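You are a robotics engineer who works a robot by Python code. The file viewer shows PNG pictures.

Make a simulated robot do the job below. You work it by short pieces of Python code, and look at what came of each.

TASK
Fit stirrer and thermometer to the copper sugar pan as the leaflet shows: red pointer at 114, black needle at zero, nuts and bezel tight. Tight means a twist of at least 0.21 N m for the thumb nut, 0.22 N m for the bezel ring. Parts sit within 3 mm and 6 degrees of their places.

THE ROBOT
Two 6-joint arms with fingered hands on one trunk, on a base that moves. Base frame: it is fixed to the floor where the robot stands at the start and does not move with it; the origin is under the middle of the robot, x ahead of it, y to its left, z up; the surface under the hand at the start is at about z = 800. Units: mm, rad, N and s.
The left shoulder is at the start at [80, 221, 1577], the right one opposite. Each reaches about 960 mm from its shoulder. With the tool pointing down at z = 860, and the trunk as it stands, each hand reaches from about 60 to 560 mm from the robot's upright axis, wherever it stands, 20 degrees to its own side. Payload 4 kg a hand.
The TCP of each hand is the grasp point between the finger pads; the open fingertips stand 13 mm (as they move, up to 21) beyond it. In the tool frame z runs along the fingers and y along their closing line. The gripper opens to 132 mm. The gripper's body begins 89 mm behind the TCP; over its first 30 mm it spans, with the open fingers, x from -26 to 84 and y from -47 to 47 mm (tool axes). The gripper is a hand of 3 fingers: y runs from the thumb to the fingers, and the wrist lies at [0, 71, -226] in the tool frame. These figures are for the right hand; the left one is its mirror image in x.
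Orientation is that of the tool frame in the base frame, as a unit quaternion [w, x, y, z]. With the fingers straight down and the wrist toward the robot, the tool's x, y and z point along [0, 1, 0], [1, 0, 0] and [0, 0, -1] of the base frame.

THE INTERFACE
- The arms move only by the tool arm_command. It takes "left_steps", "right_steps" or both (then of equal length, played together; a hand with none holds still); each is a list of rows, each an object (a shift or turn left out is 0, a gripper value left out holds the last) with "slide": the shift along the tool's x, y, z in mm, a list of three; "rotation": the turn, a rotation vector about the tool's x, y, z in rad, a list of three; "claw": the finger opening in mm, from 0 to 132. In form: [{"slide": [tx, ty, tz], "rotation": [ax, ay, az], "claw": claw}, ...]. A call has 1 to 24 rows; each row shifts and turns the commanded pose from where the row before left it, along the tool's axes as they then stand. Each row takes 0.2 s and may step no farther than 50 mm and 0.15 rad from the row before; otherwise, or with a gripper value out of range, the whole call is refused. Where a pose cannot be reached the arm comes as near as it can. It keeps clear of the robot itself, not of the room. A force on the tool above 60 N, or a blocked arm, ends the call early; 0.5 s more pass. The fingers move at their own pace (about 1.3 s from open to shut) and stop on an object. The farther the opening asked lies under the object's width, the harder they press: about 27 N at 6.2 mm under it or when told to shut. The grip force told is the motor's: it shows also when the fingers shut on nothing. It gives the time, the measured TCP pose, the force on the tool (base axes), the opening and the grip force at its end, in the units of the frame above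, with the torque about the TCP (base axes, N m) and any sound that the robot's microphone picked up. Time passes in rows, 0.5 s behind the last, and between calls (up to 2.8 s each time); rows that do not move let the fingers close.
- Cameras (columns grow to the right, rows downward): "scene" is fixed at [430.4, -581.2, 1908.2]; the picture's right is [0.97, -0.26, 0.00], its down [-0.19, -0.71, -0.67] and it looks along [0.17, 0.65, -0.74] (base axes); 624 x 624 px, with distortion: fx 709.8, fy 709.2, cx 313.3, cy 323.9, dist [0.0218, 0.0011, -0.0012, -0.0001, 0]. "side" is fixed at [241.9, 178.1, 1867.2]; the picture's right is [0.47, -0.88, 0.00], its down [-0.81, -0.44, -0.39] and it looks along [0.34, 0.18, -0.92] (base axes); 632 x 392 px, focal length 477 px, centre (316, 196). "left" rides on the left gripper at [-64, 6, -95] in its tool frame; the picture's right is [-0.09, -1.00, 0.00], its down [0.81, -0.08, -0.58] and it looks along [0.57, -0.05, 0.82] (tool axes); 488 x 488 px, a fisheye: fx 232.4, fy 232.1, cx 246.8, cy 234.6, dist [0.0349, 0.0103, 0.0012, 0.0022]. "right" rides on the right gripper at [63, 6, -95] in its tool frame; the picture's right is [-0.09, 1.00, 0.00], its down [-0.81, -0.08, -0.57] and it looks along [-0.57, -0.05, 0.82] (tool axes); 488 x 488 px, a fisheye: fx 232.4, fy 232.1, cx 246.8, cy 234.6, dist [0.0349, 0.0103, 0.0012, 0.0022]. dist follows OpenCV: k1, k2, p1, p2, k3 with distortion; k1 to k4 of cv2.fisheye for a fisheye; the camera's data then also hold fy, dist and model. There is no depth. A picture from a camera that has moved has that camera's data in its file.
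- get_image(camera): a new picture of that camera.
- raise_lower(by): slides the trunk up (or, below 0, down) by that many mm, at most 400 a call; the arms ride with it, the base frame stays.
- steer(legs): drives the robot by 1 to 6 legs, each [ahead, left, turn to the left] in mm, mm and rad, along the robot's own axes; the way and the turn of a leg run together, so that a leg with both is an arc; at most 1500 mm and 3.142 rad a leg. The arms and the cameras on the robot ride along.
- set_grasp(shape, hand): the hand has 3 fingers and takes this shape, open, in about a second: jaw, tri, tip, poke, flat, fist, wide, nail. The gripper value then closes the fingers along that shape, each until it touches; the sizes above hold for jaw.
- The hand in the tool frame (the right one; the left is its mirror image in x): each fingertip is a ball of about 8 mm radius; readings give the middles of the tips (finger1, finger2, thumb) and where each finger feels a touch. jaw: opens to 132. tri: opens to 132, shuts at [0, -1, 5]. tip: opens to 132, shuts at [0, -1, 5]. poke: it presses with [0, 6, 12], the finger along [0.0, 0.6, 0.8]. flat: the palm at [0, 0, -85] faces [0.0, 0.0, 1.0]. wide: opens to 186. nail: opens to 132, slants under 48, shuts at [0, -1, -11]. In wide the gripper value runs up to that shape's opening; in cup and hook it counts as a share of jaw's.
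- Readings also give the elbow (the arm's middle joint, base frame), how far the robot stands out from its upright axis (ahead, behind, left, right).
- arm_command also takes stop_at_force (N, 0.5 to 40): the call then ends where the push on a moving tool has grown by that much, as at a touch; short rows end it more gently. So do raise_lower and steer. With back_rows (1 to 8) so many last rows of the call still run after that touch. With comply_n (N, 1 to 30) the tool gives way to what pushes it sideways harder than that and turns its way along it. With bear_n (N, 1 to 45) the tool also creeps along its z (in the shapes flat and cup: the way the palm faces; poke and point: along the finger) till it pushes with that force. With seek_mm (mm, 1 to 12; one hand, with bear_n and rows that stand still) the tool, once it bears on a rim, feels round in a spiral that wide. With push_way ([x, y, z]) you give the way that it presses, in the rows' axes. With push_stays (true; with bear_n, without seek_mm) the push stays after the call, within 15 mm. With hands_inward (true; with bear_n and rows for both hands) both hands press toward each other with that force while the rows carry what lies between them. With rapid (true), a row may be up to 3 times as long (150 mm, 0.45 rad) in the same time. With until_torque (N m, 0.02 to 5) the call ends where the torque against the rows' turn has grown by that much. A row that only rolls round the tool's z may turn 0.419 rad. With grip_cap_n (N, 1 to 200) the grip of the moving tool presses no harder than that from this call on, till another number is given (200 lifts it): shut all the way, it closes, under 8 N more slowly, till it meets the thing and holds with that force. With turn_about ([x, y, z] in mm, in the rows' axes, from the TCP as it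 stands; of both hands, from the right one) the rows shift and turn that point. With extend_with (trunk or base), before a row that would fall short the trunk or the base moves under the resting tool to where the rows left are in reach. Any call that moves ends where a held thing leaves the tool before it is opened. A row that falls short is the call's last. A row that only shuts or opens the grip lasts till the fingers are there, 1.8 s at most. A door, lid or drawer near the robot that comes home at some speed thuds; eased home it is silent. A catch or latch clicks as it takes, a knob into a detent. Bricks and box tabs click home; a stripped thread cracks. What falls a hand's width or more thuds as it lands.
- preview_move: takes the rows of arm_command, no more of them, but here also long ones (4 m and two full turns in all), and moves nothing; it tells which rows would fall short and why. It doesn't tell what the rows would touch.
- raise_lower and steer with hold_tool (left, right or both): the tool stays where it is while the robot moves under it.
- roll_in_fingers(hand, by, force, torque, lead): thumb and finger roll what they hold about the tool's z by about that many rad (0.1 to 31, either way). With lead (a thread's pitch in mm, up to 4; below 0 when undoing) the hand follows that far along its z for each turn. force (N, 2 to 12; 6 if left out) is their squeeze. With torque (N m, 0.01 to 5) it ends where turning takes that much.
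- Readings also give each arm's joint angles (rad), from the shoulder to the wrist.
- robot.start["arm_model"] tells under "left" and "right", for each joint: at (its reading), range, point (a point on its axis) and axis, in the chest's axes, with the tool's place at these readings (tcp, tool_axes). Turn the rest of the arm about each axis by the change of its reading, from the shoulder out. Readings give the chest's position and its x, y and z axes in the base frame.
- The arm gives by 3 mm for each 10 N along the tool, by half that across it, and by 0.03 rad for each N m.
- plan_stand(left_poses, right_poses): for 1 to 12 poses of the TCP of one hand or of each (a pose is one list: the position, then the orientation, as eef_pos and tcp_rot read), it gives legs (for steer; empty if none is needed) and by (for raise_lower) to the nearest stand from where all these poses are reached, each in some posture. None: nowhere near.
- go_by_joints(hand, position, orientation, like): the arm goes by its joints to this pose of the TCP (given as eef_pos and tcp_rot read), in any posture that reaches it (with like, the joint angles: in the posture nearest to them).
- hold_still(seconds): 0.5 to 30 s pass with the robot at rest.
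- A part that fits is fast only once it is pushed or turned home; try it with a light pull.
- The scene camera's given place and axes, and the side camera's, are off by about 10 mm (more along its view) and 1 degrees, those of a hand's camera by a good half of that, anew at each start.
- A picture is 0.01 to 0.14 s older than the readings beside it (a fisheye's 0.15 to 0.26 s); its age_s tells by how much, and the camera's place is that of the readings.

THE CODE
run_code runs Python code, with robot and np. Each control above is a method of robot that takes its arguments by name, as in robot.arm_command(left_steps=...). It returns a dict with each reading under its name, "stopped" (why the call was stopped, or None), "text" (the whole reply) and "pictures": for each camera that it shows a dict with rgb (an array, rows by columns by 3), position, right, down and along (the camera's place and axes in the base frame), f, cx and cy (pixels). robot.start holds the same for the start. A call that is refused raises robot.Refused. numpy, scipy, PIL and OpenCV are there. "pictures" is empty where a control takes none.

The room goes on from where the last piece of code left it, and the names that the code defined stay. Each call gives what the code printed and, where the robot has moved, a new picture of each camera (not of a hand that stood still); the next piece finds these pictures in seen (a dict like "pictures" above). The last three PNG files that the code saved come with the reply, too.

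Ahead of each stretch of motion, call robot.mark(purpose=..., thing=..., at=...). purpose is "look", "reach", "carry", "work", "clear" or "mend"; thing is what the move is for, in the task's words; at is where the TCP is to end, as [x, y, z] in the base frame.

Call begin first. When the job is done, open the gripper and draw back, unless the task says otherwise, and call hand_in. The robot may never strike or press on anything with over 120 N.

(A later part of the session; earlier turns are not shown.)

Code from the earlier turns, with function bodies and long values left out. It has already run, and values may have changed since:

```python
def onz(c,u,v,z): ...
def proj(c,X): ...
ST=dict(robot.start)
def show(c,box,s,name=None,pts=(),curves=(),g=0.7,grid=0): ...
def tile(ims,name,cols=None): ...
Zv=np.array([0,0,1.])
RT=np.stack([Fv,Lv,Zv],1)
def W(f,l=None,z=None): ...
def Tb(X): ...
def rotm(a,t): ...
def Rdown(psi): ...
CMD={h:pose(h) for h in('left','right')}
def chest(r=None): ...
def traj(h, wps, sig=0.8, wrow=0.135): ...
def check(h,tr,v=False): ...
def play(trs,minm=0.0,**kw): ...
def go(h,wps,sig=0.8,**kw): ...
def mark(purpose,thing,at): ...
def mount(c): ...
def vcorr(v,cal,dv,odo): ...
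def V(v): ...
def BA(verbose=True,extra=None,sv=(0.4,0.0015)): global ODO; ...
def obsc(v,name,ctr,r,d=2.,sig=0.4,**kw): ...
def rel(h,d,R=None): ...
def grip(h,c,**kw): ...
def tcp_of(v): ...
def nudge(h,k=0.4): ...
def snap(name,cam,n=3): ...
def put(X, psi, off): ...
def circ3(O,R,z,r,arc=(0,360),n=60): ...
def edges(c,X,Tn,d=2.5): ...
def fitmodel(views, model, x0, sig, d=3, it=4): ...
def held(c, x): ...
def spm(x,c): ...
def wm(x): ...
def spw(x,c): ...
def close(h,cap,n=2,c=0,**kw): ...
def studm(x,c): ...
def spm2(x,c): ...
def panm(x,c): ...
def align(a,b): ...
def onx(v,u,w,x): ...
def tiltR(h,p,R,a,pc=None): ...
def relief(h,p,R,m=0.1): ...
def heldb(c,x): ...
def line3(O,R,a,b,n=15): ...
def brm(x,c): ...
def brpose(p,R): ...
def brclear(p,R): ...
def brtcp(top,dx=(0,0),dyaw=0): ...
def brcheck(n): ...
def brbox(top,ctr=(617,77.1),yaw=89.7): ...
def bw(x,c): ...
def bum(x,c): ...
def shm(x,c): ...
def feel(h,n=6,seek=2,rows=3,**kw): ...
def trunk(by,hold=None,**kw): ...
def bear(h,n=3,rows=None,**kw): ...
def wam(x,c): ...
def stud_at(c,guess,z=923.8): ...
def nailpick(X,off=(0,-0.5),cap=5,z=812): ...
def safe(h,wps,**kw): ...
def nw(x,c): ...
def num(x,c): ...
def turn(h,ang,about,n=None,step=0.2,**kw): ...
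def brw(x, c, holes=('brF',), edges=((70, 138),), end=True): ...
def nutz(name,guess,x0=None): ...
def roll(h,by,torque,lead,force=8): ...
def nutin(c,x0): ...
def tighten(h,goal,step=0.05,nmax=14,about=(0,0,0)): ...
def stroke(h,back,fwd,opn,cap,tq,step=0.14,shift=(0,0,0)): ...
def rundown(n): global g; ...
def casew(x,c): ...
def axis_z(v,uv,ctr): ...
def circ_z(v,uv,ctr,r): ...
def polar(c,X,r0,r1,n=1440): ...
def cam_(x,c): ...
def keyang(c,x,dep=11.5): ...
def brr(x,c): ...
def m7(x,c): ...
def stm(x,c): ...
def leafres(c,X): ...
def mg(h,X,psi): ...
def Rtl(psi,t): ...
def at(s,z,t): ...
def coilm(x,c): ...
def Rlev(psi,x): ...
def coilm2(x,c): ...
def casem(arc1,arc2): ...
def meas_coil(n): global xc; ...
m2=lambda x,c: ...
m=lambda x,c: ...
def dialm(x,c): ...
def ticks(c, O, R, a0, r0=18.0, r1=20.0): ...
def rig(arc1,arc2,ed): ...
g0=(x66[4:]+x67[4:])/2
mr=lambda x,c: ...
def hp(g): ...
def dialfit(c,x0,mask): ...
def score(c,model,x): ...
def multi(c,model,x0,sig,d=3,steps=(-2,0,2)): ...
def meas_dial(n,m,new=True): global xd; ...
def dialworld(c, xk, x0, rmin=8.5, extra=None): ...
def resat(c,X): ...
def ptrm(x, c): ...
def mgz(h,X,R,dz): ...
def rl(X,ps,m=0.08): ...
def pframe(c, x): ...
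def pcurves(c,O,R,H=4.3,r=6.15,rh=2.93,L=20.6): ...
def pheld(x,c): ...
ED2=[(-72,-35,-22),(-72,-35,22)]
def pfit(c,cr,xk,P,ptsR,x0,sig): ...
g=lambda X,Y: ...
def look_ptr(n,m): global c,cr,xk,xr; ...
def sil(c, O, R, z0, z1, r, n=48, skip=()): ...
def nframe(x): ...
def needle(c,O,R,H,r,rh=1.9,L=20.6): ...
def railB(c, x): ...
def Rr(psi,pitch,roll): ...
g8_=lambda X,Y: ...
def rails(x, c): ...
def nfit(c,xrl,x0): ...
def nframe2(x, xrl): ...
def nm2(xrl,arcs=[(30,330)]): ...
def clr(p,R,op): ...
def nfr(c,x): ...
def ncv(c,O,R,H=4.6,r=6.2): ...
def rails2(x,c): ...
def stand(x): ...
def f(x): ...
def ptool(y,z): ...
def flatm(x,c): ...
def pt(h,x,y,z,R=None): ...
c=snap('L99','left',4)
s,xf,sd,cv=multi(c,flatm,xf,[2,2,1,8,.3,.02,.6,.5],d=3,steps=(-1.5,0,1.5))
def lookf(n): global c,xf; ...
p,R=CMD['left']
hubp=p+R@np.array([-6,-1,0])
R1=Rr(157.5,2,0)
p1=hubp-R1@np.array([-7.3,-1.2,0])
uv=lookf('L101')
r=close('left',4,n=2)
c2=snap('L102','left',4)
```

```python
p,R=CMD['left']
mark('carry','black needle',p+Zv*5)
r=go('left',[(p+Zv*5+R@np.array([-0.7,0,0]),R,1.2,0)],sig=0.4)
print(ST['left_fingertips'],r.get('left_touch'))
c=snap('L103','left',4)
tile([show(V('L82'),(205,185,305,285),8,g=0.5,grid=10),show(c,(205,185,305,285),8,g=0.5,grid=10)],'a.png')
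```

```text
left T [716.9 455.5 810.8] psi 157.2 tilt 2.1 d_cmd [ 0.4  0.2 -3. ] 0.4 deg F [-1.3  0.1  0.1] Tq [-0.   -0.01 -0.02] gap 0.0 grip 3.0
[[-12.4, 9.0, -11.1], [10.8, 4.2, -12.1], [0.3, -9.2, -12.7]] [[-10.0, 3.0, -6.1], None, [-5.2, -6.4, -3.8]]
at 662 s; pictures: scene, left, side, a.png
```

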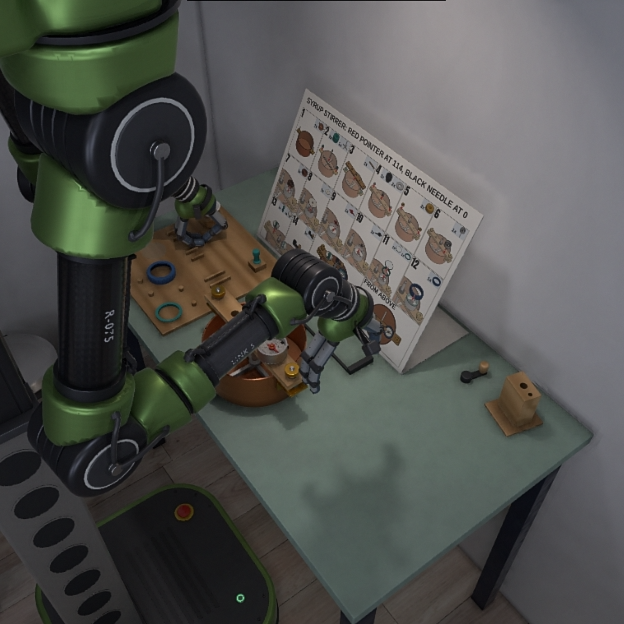

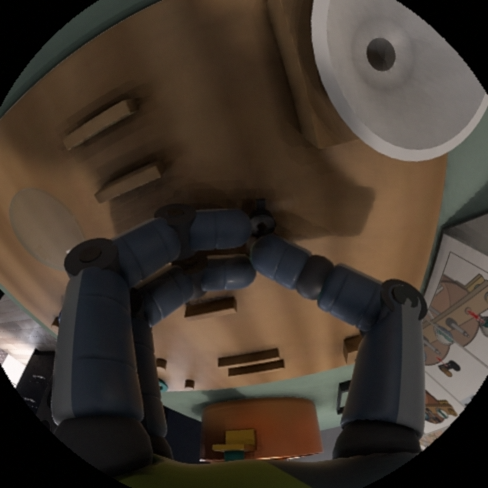

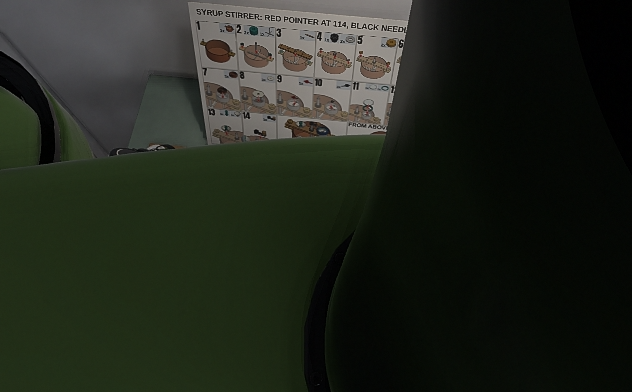

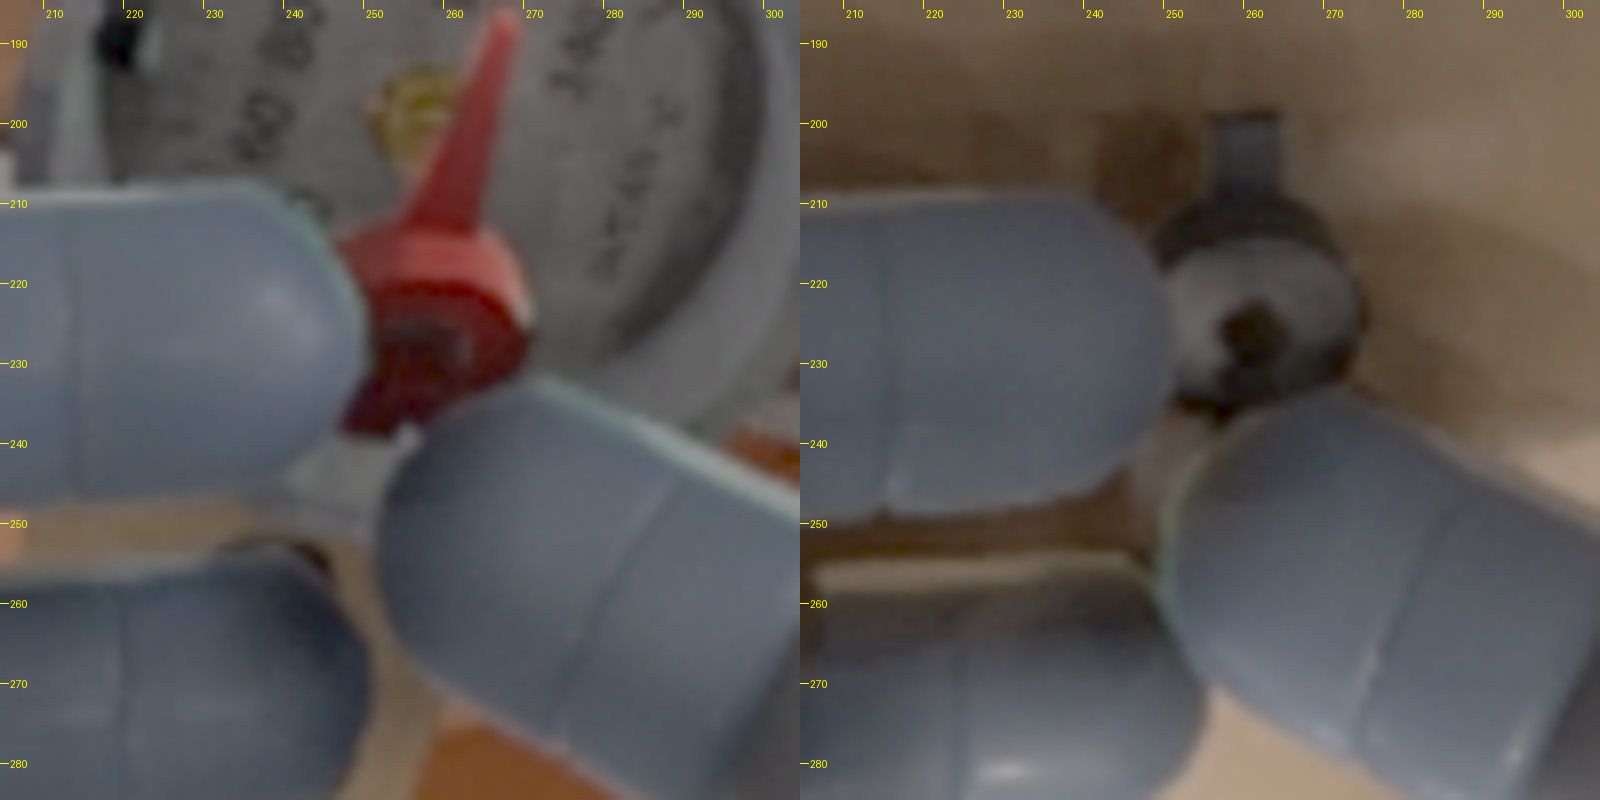

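```python
p,R=CMD['left']; pa=np.r_[p[:2],809.6]; pb=pa+R@np.array([-1.4,-1.6,0])+Zv*0.6
mark('mend','black needle',pb)
r=go('left',[(pa,R,2,0),(pa+Zv*0.1,R,0.05,8),(pb,R,1.5,8)],sig=0.3)
print(ST['left_fingertips'],r.get('left_touch'))
uv=lookf('L104')
# height of the hand over the tray, from the rails, against the picture with the nail on the tray
def railset(x,c):
    B=RT@rotm(Zv,np.radians(x[3])); O=W(x[:3]); out=[]
    for s,a,b,sg in [(-26.1,-22,-1,1)]:
        out+=[line3(O,B,(a,s,0),(b,s,0),12),line3(O,B,(a,s,-8),(b,s,-8),12),line3(O,B,(0,s,-1),(0,s,-7),4)]
    for s in (x[4],x[4]+26.1):
        out+=[line3(O,B,(-30,s,0),(-2,s,0),12),line3(O,B,(0,s-4.5,0),(0,s-.5,0),3),line3(O,B,(-30,s-5,0),(-2,s-5,0),12)]
    return out
for n in ['L101','L102','L103','L104']:
    cc=V(n); s,x,sd,cv=multi(cc,railset,[695,442,817.5,.5,60.5],[2,2,2,.4,.5],d=3,steps=(-1.5,0,1.5)); print(n,Tb(cc['tool'][0]).round(1),x.round(2),sd.round(2),'tool over rail corner',(Tb(cc['tool'][0])-x[:3]).round(2))
show(cc,(60,80,260,330),4,'b.png',curves=cv[0],g=0.5)
```

```text
left T [719.6 457.9 808.8] psi 157.4 tilt 2.1 d_cmd [ 1.1  1.9 -1.5] 0.2 deg F [-0.7  0.2 -1. ] Tq [-0.03  0.01 -0.01] gap 7.7 grip 0.0
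[[-12.0, 11.4, -11.7], [11.4, 11.2, -11.6], [-0.5, -12.3, -11.6]] None
[-6.68 -0.2  -0.68] [251.03 229.49] [ 721.28  462.12  810.95 -106.98    4.49    6.02    1.02   -0.71]
L101 [716.3 454.7 808.8] [695.87 442.59 821.01   0.42  59.32] [0.19 0.28 0.22 0.12 0.25] tool over rail corner [ 20.41  12.09 -12.21]
L102 [716.3 454.7 808.8] [694.65 441.03 820.09   0.28  60.42] [0.24 0.28 0.22 0.16 0.26] tool over rail corner [ 21.63  13.65 -11.29]
L103 [716.5 455.3 813.8] [696.56 441.99 821.96  -0.12  60.54] [0.18 0.28 0.22 0.12 0.26] tool over rail corner [19.98 13.34 -8.16]
L104 [718.6 456.  810.3] [696.18 441.85 820.61   0.44  60.25] [0.23 0.29 0.22 0.15 0.26] tool over rail corner [ 22.38  14.16 -10.36]
at 664 s; pictures: scene, left, side, a.png, b.png
```

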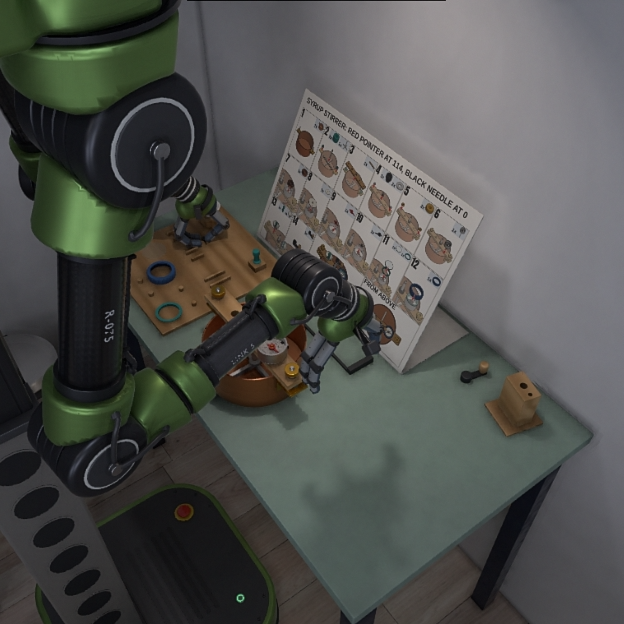

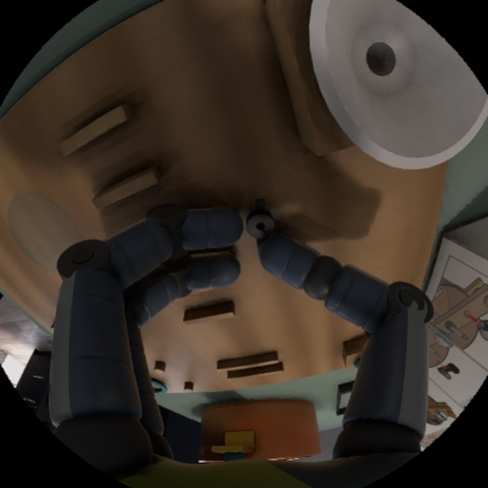

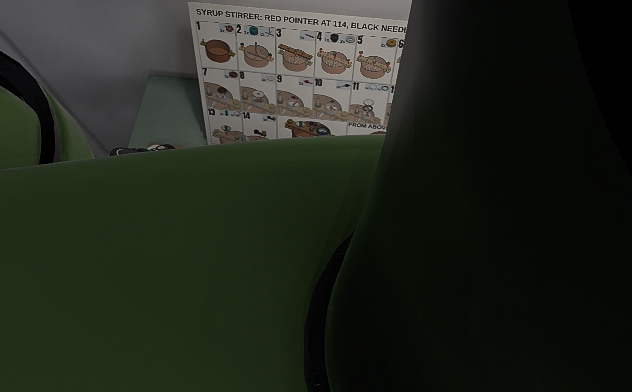

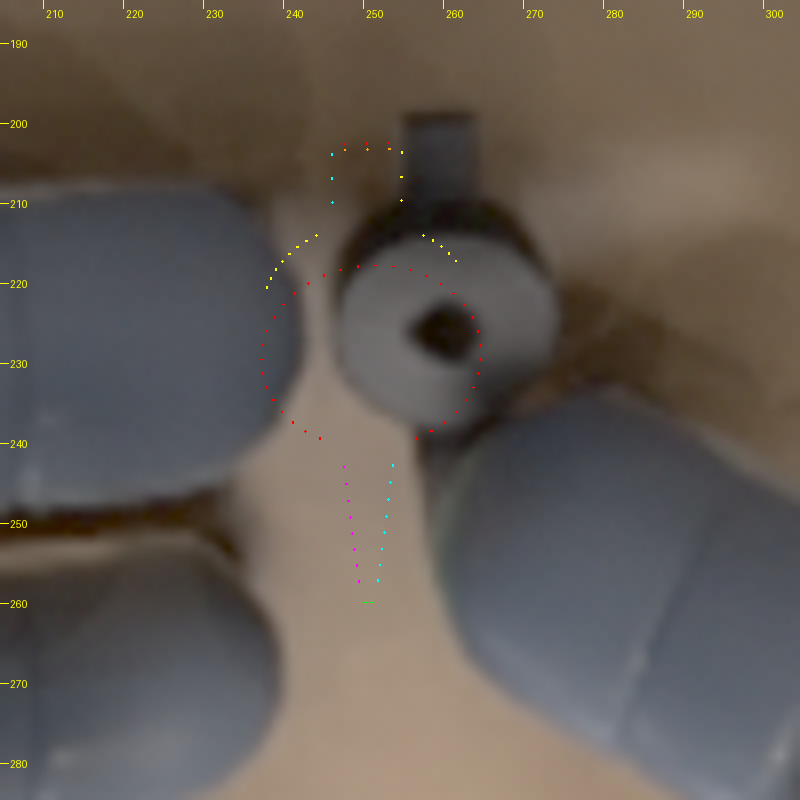

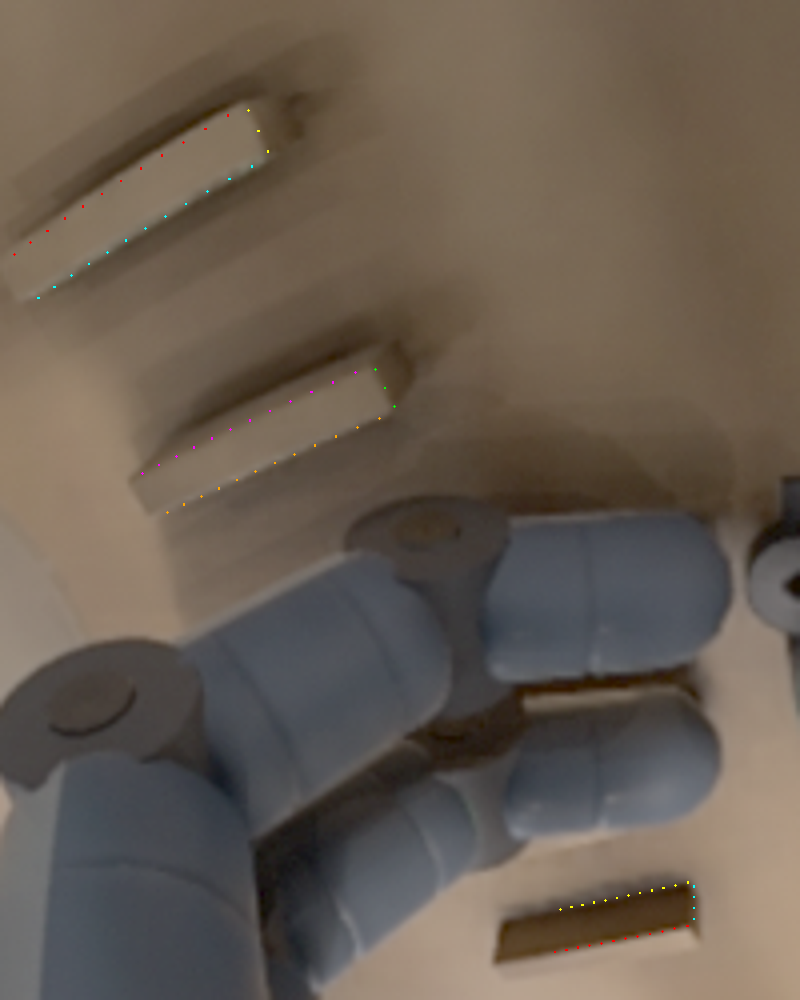

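```python
def lookf(n,g=(254,229)):
    global c,xf
    c=snap(n,'left',4); h0=Tb(onz(c,g[0],g[1],xf[2]+4.3)); x0=np.r_[h0[:2],xf[2],xf[3],4.3,6.04,1.,0.]
    s,xf,sd,cv=multi(c,flatm,x0,[2,2,.3,8,.2,.05,.6,.5],d=3,steps=(-2,0,2)); uv=proj(c,W(xf[:3])+Zv*xf[4])
    s2,x,sd,_=multi(c,railset,[695,442,820.5,.5,60.3],[2,2,2,.4,.1],d=3,steps=(-1.5,0,1.5)); print(uv,xf[3],'tool over rail corner',(Tb(c['tool'][0])-x[:3]).round(2))
    show(c,(205,185,305,285),8,'a.png',g=0.5,grid=10,curves=cv[0]); return uv
p,R=CMD['left']; pb=p+R@np.array([-2.8,-2.4,0]); pb[2]=p[2]
r=go('left',[(pb,R,1.5,8)],sig=0.4)
print(ST['left_fingertips'],r.get('left_touch'))
uv=lookf('L105')
```

```text
left T [721.8 458.1 808.5] psi 157.4 tilt 2.1 d_cmd [-0.1  0.4 -1.8] 0.2 deg F [-0.3 -0.4  0.7] Tq [-0.04  0.01 -0.03] gap 7.7 grip 0.1
[[-12.0, 11.4, -11.7], [11.4, 11.2, -11.6], [-0.5, -12.3, -11.6]] None
[255.31 229.13] -106.64259536083692 tool over rail corner [ 25.61  15.41 -10.23]
at 665 s; pictures: scene, side, a.png
```

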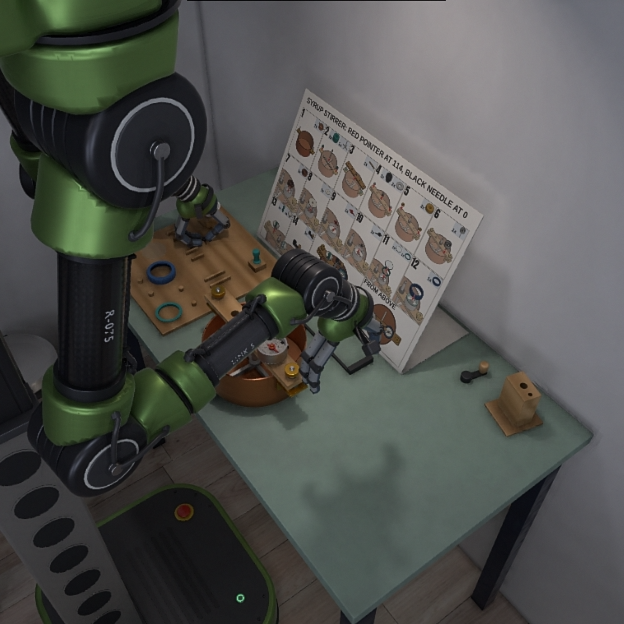

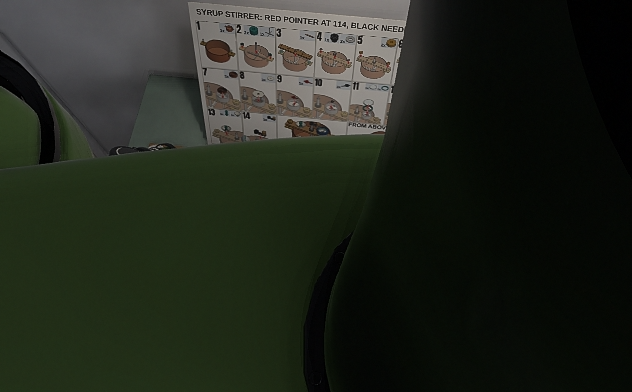

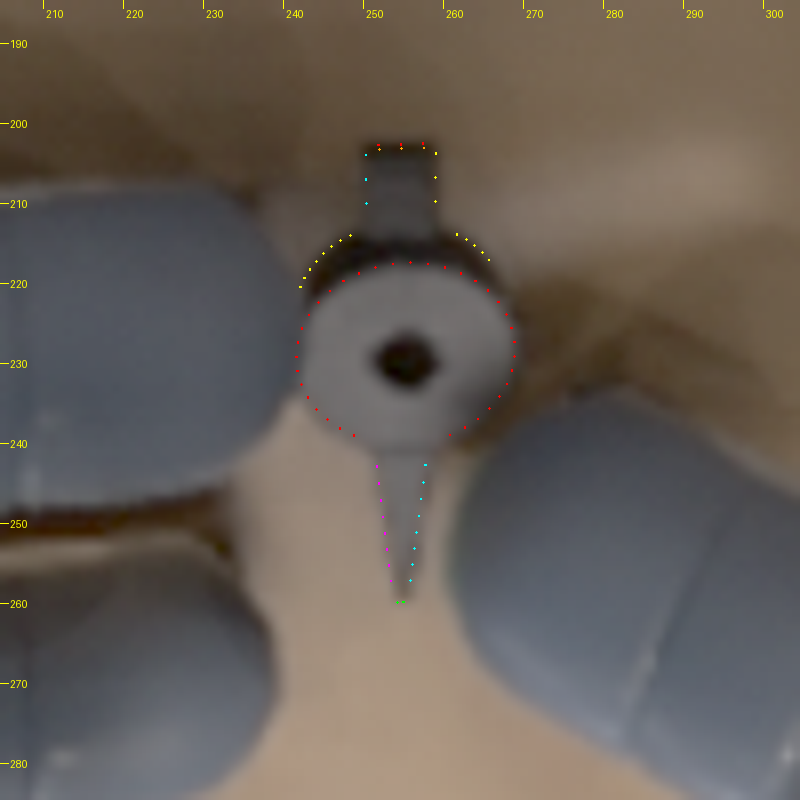

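```python
r=close('left',4,n=1); c2=snap('L106','left',4)
tt=r.get('left_touch')
show(c2,(205,185,305,285),8,'a.png',g=0.5,grid=10)
if tt and tt[0] is not None and tt[2] is not None:
    p,R=CMD['left']; mark('carry','black needle',p+Zv*6)
    r=go('left',[(p+Zv*6,R,1.5,0)],sig=0.4); print(ST['left_fingertips'],r.get('left_touch'))
    c=snap('L107','left',4)
    tile([show(c2,(205,185,305,285),8,g=0.5,grid=10),show(c,(205,185,305,285),8,g=0.5,grid=10)],'a.png')
```

```text
left T [722.3 458.4 808.9] psi 157.4 tilt 2.1 d_cmd [ 0.5  0.7 -1.4] 0.2 deg F [-0.5 -0.1  0.9] Tq [ 0.05 -0.01 -0.03] gap 1.5 grip 3.3
[[-12.8, 10.0, -10.0], [12.1, 6.3, -11.4], [0.0, -9.6, -13.0]] [[-7.4, 5.4, -2.9], None, [-4.2, -6.0, -5.1]]
left T [723.7 458.7 814.4] psi 157.4 tilt 2.1 d_cmd [ 1.9  1.  -1.9] 0.2 deg F [-0.3  0.2 -0.5] Tq [ 0.01  0.03 -0.01] gap 1.5 grip 3.4
[[-12.8, 10.0, -10.0], [12.1, 6.3, -11.4], [0.0, -9.6, -13.0]] [[-6.5, 5.0, -2.7], None, [-5.7, -6.6, -4.1]]
at 667 s; pictures: scene, left, side, a.png
```

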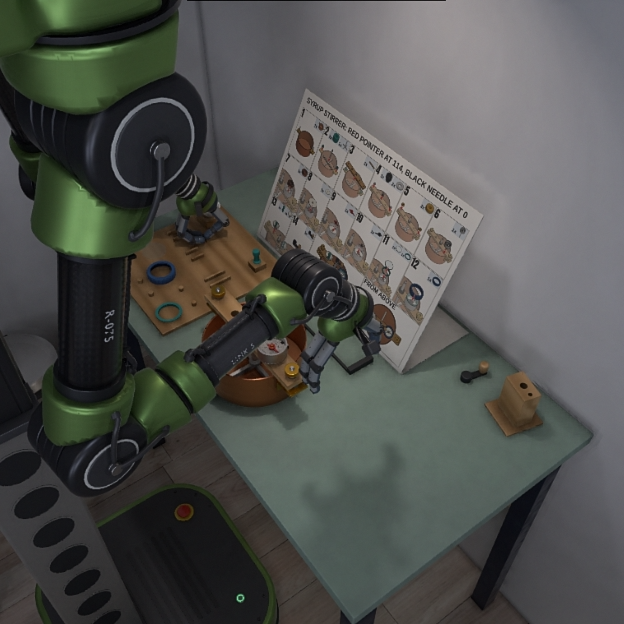

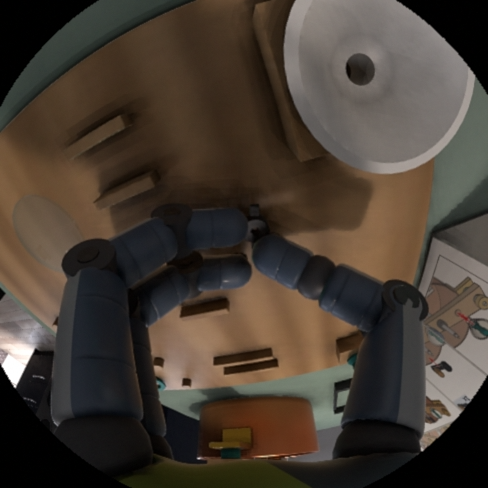

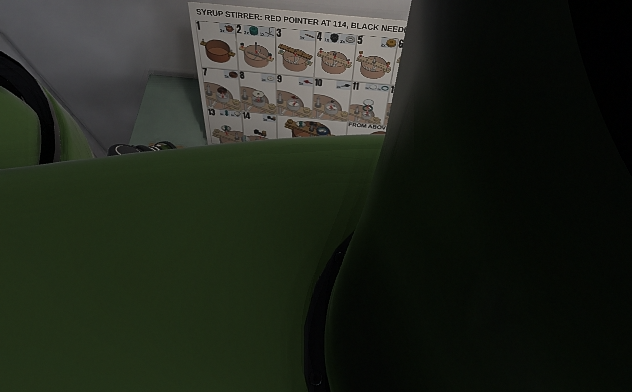

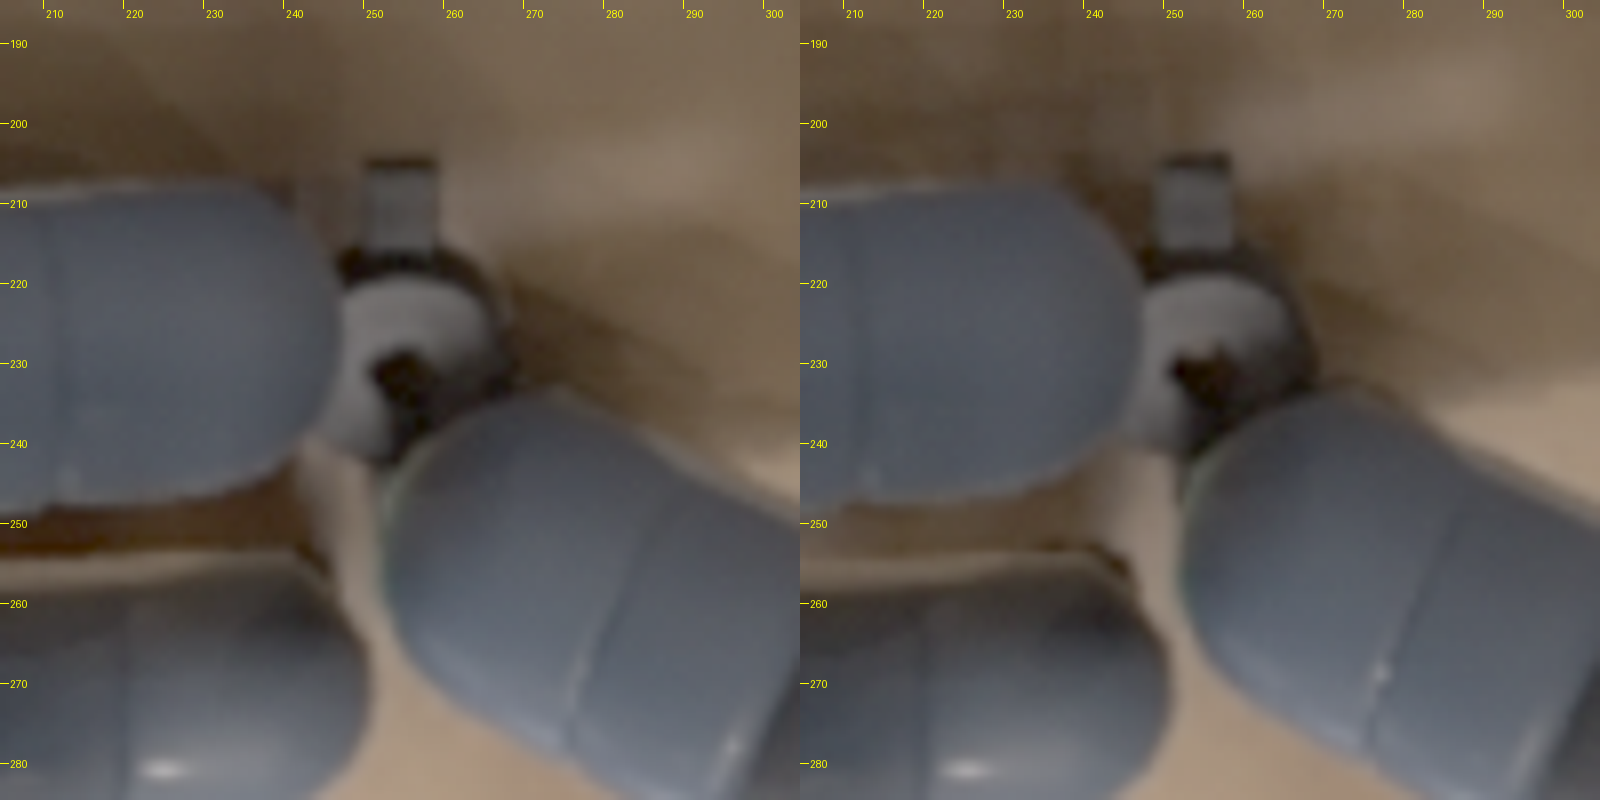

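```python
def nheld(x,c):
    O,R=pframe(c,x); H=4.3; r=6.05
    return [circ3(O,R,-H,r,[(150,250),(25,55)],n=60),circ3(O,R,0,r,[(207,262)],n=60),line3(O,R,(-10.75,-1.3,0),(-10.75,1.3,0),4),line3(O,R,(-10.75,-1.3,-1.2),(-10.75,1.3,-1.2),4),line3(O,R,(-10.2,1.95,-1.2),(-6.8,1.95,-1.2),5),line3(O,R,(-10.2,-1.95,-1.2),(-6.8,-1.95,-1.2),5),circ3(O,R,-H,1.75,[(110,200)],n=24)]
for n in ['L105','L106','L107']:
    cc=V(n) if n!='L107' else snap('L107','left',10)
    x,sd,cv=fitmodel([cc],nheld,[-6,-1.5,-1,0,0,-5],[1.5,1,.5,6,6,4],d=2,it=5); print(n,x,sd)
xq=x; O,R=pframe(cc,xq)
show(cc,(232,196,282,266),14,'a.png',g=0.45,curves=cv[0]+[proj(cc,line3(O,R,(6,1.9,-1),(20,.5,-1))[0]),proj(cc,circ3(O,R,-4.3,1.75,n=24)[0])])
```

```text
L105 [-7.07 -1.88 -1.66 -3.03  3.16 -5.75] [0.33 0.2  0.42 2.04 1.69 1.06]
L106 [-5.98 -1.85 -1.47 -3.    3.6  -2.52] [0.33 0.16 0.42 1.77 1.65 0.99]
L107 [-6.11 -1.83 -1.22 -3.64  2.05 -7.21] [0.34 0.18 0.44 1.89 1.61 1.01]
at 667 s; pictures: a.png
```

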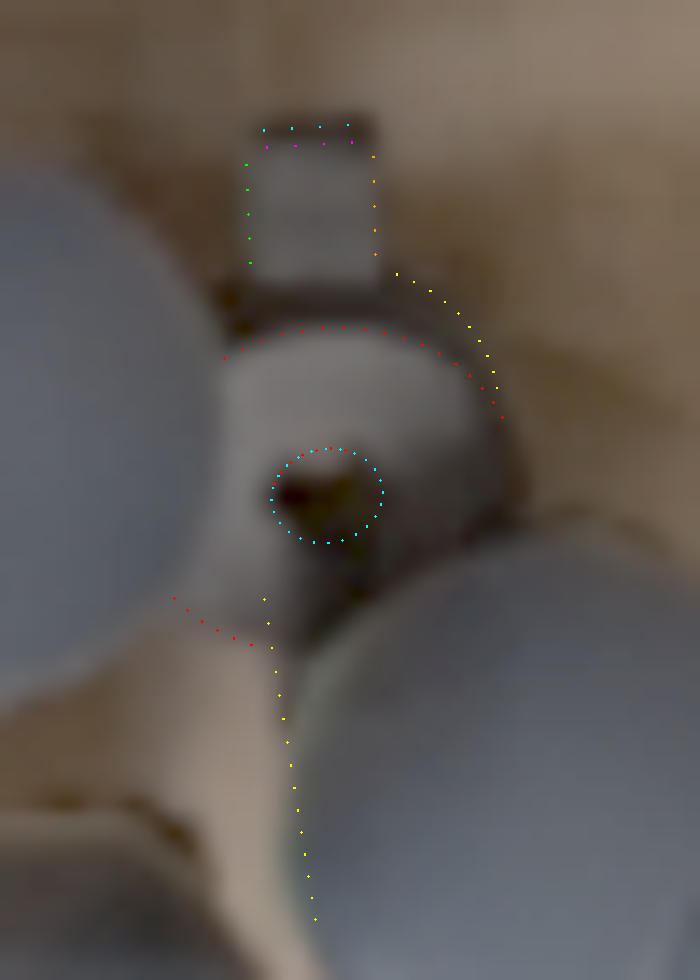

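```python
pc,Rc=chest()
Rf=Rr(37.5,0,7)
ph,_=put((617,14.5,944),Rf,xq[:3]); print(Tb(ph),mg('left',Tb(ph),Rf), 'blade',np.degrees(np.arctan2(*Tb(pframe(dict(tool=(ph,Rf)),xq)[1][:,0])[[1,0]])))
wps=[(W(720,452,835),Rr(152,2,0),8,0),(W(700,350,935),Rdown(110),24,0),(W(668,200,978),Rdown(70),26,0),(W(640,60,980),Rr(45,0,4),24,0),(ph+Zv*14,Rf,14,0),(ph,Rf,6,0)]
tr=traj('left',wps,0.9); print(len(tr),check('left',tr,True))
```

```text
[614.67  20.54 943.54] (np.float64(0.14905431643358713), array([-0.57,  0.05,  1.5 ,  0.65, -1.86,  1.37])) blade 134.83706870560357
[722. 457. 818.] 157 2 0.63 [ 0.67  0.1   1.05  0.82 -0.92  1.65]
[721. 456. 822.] 156 2 0.66 [ 0.67  0.09  1.07  0.81 -0.95  1.64]
[720. 453. 829.] 154 2 0.72 [ 0.66  0.08  1.11  0.8  -0.99  1.64]
[719. 445. 840.] 150 2 0.81 [ 0.66  0.06  1.17  0.78 -1.06  1.63]
[716. 432. 855.] 144 2 0.85 [ 0.64  0.03  1.25  0.76 -1.15  1.6 ]
[713. 415. 872.] 137 1 0.75 [ 0.61  0.01  1.34  0.74 -1.26  1.58]
[709. 397. 888.] 130 1 0.65 [ 0.57 -0.02  1.42  0.73 -1.36  1.55]
[706. 380. 905.] 122 1 0.55 [ 0.53 -0.04  1.49  0.71 -1.45  1.52]
[702. 362. 922.] 115 0 0.46 [ 0.49 -0.05  1.55  0.7  -1.54  1.49]
[698. 342. 935.] 108 0 0.39 [ 0.44 -0.07  1.61  0.7  -1.62  1.47]
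[693. 319. 944.] 102 0 0.33 [ 0.38 -0.09  1.66  0.69 -1.68  1.44]
[688. 294. 951.] 95 0 0.28 [ 0.32 -0.1   1.69  0.69 -1.73  1.42]
[683. 269. 958.] 88 0 0.24 [ 0.24 -0.11  1.72  0.69 -1.77  1.39]
[677. 244. 965.] 82 0 0.20 [ 0.17 -0.12  1.75  0.68 -1.81  1.38]
[672. 219. 972.] 75 0 0.16 [ 0.09 -0.12  1.77  0.68 -1.85  1.36]
[667. 195. 976.] 70 0 0.13 [ 0.01 -0.12  1.78  0.68 -1.87  1.36]
[662. 171. 978.] 65 1 0.12 [-0.07 -0.11  1.78  0.68 -1.89  1.36]
[657. 147. 979.] 61 2 0.11 [-0.15 -0.1   1.77  0.68 -1.89  1.38]
[653. 123. 979.] 56 2 0.11 [-0.23 -0.08  1.75  0.68 -1.9   1.39]
[648.  99. 979.] 52 3 0.10 [-0.31 -0.05  1.72  0.68 -1.91  1.4 ]
[643.  77. 979.] 48 4 0.09 [-0.38 -0.03  1.69  0.67 -1.91  1.4 ]
[637.  58. 977.] 45 4 0.09 [-0.44 -0.    1.66  0.67 -1.91  1.4 ]
[630.  45. 972.] 42 5 0.10 [-0.48  0.01  1.63  0.67 -1.91  1.4 ]
[624.  35. 965.] 40 6 0.11 [-0.52  0.03  1.59  0.66 -1.9   1.4 ]
[618.  26. 959.] 39 7 0.11 [-0.55  0.04  1.56  0.66 -1.89  1.4 ]
[615.  22. 953.] 38 7 0.13 [-0.57  0.04  1.53  0.65 -1.88  1.39]
[615.  21. 948.] 38 7 0.14 [-0.57  0.05  1.51  0.65 -1.87  1.38]
[615.  21. 945.] 38 7 0.15 [-0.57  0.05  1.5   0.65 -1.86  1.37]
[615.  21. 944.] 38 7 0.15 [-0.57  0.05  1.5   0.65 -1.86  1.37]
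29 0.0933319016548182
at 667 s; pictures: none, as the robot has not moved
```

```python
mark('carry','black needle',ph)
r=play({'left':tr}); print(ST['left_fingertips'],r.get('left_touch'))
c=snap('L108','left',8); cr=snap('R48','right',6)
s,xk,sd,cvk=multi(c,rig((-200,-10),(-200,-10),ED2),[615.5,14,931,.5,*g0],[2,2,1.5,.4,.15,.15,.2,.15]); print(s,xk[:4],sd[:4])
x,sd,cv=fitmodel([c],nheld,xq,[1,1,.3,6,6,4],d=2,it=5); print(x,sd)
tile([show(c,(228,178,288,268),10,curves=cv[0],g=0.45),show(c,(185,140,335,290),6,curves=cvk[0],g=0.5)],'a.png')
show(cr,(254,263,334,343),11,'b.png',g=0.6)
```

```text
left T [616.2  21.1 942.4] psi 37.5 tilt 6.6 d_cmd [ 1.5  0.6 -1.1] 0.4 deg F [-0.9 -0.3 -1. ] Tq [ 0.03 -0.   -0.04] gap 1.5 grip 4.3
[[-12.8, 10.0, -10.0], [12.1, 6.3, -11.4], [0.0, -9.6, -13.0]] [[-6.9, 4.8, -3.3], None, [-4.6, -7.1, -2.3]]
0.5741349932121161 [616.04  14.02 934.03   0.94] [0.15 0.06 0.26 0.13]
[ -6.88  -2.46  -1.35   3.36  -0.26 -10.97] [0.27 0.19 0.28 1.93 1.61 1.02]
at 674 s; pictures: scene, left, side, a.png, b.png
```

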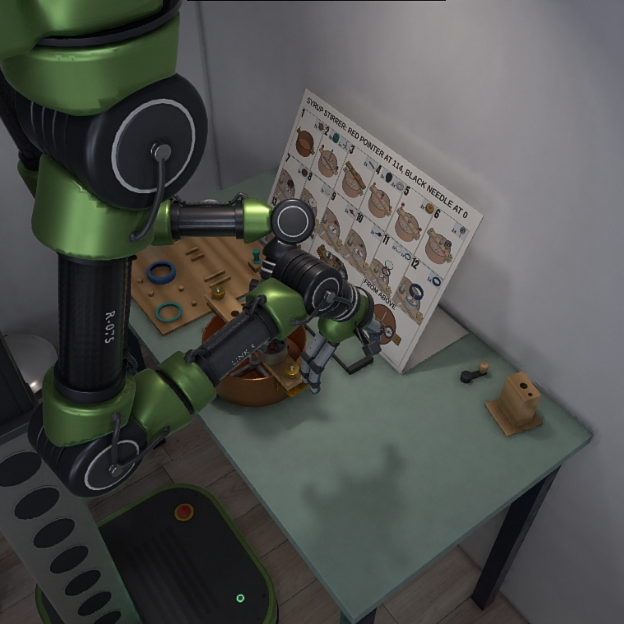

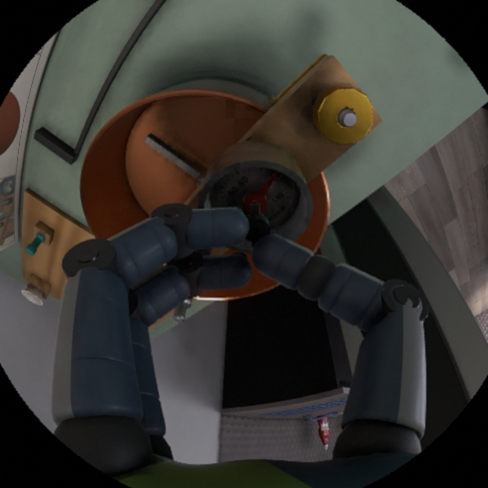

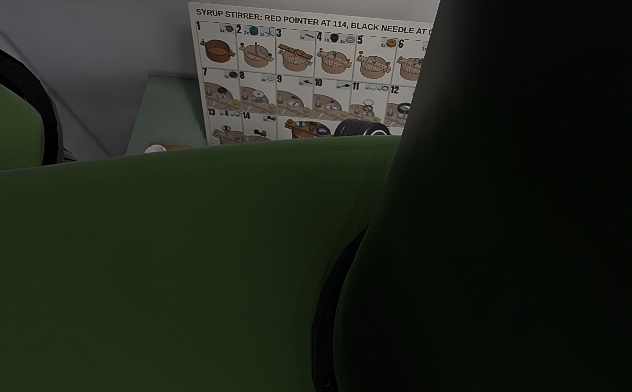

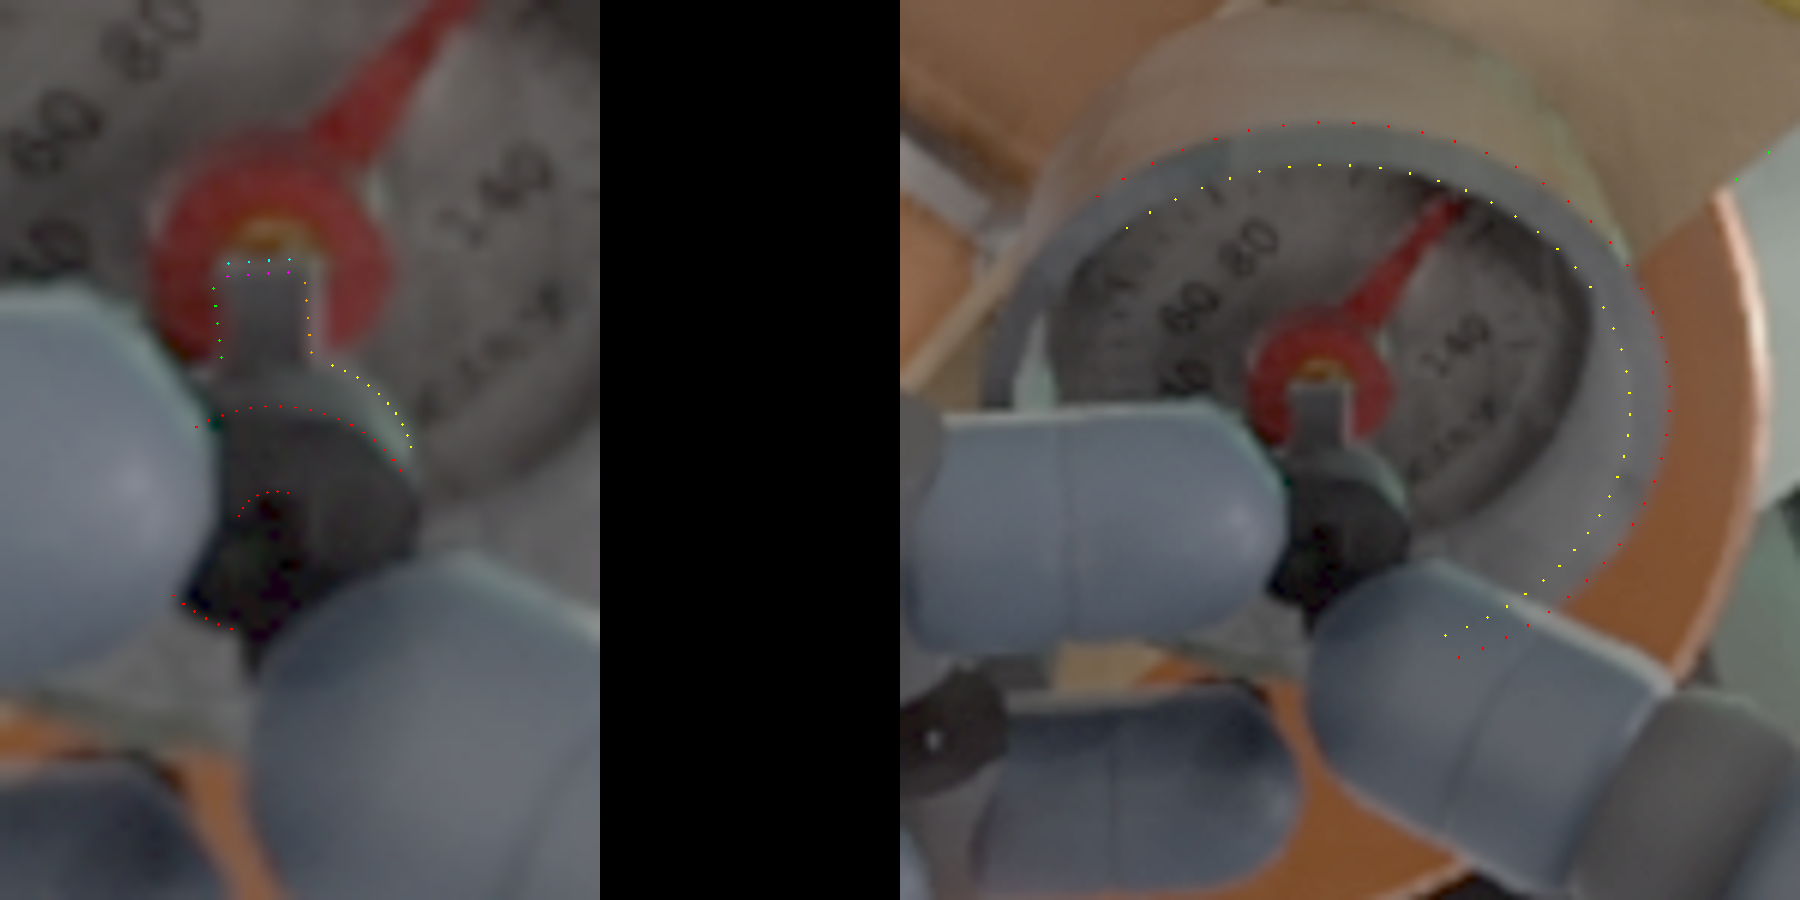

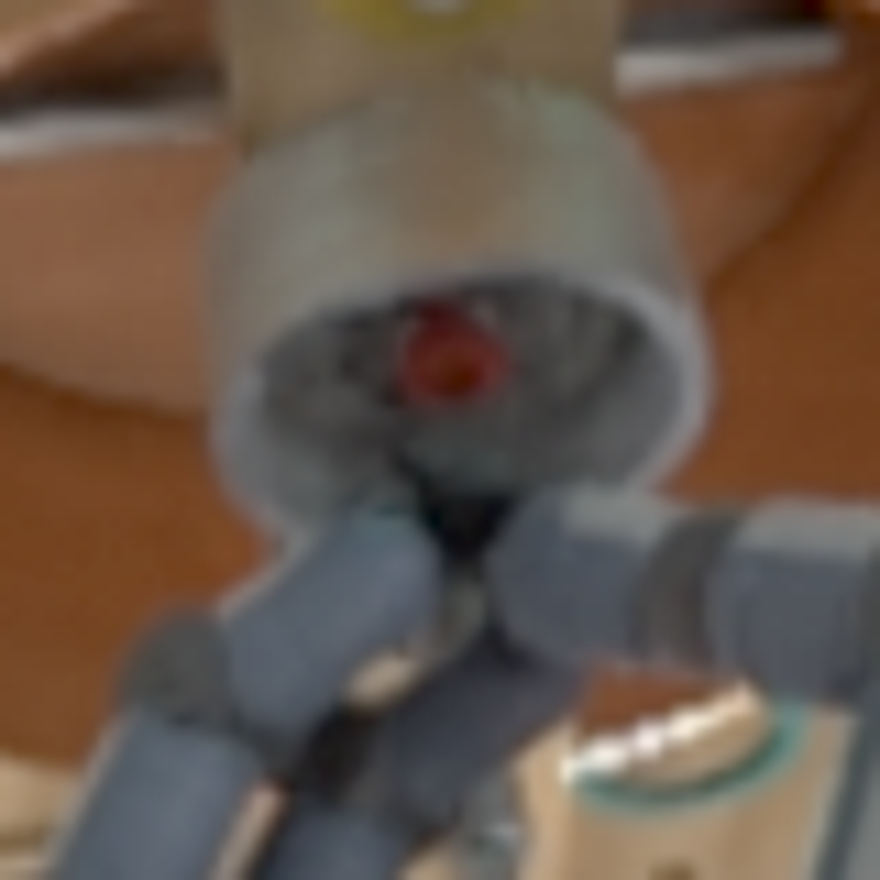

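```python
def rimm(arc1,arc2): return lambda x,c:[circ3(W(x[:3]),RT,0,28.1,arc1,n=90),circ3(W(x[:3]),RT,0,24.8,arc2,n=90)]
ims=[]
for n,arc in [('L86',(-190,10)),('L88',(-230,60)),('L108',(-170,30))]:
    cc=V(n); s,xk_,sd,cvk=multi(cc,rig(arc,arc,ED2),[615.5,14,932,.5,*g0],[2,2,1.5,.4,.15,.15,.2,.15]); O=W(xk_[:3])
    a=np.degrees(np.arctan2(*(Tb(cc['position']-O)[[1,0]])))
    redm=lambda x,c:[circ3(O+W(x[0],x[1],0),RT,-x[2],x[3],[(a-110,a-55),(a+55,a+110)] if n=='L108' else [(a+50,a+150),(a+210,a+300)],n=48),circ3(O+W(x[0],x[1],0),RT,-x[2]-4.3,x[3],[(a-70,a-10),(a+50,a+70)],n=48)]
    xh,sdh,cvh=fitmodel([cc],redm,[0,0,9.7,6.1],[1,1,.05,.2],d=2,it=5)
    print(n,xk_[:3],sd[:3],'cam dir',a,'red hub',xh,sdh)
    uv=proj(cc,O-Zv*8); tipc=[proj(cc,circ3(O,RT,-4.4,1.6,n=16)[0]),proj(cc,circ3(O,RT,-8.7,2.6,n=24)[0])]
    ims.append(show(cc,(uv[0]-20,uv[1]-22,uv[0]+20,uv[1]+20),16,g=0.6,curves=cvh[0]+tipc))
tile(ims,'a.png')
```

```text
L86 [616.25  14.26 931.91] [0.06 0.09 0.16] cam dir -72.77826702192519 red hub [-0.09  2.04  9.69  6.42] [0.07 0.12 0.05 0.06]
L88 [619.4   13.56 936.92] [0.09 0.07 0.19] cam dir -32.07404856945373 red hub [-0.66  0.74  9.7   6.22] [0.13 0.1  0.05 0.07]
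L108 [616.26  13.96 934.4 ] [0.1  0.06 0.21] cam dir -44.650636317437105 red hub [-0.65  1.37  9.7   6.2 ] [0.14 0.13 0.05 0.08]
at 674 s; pictures: a.png
```

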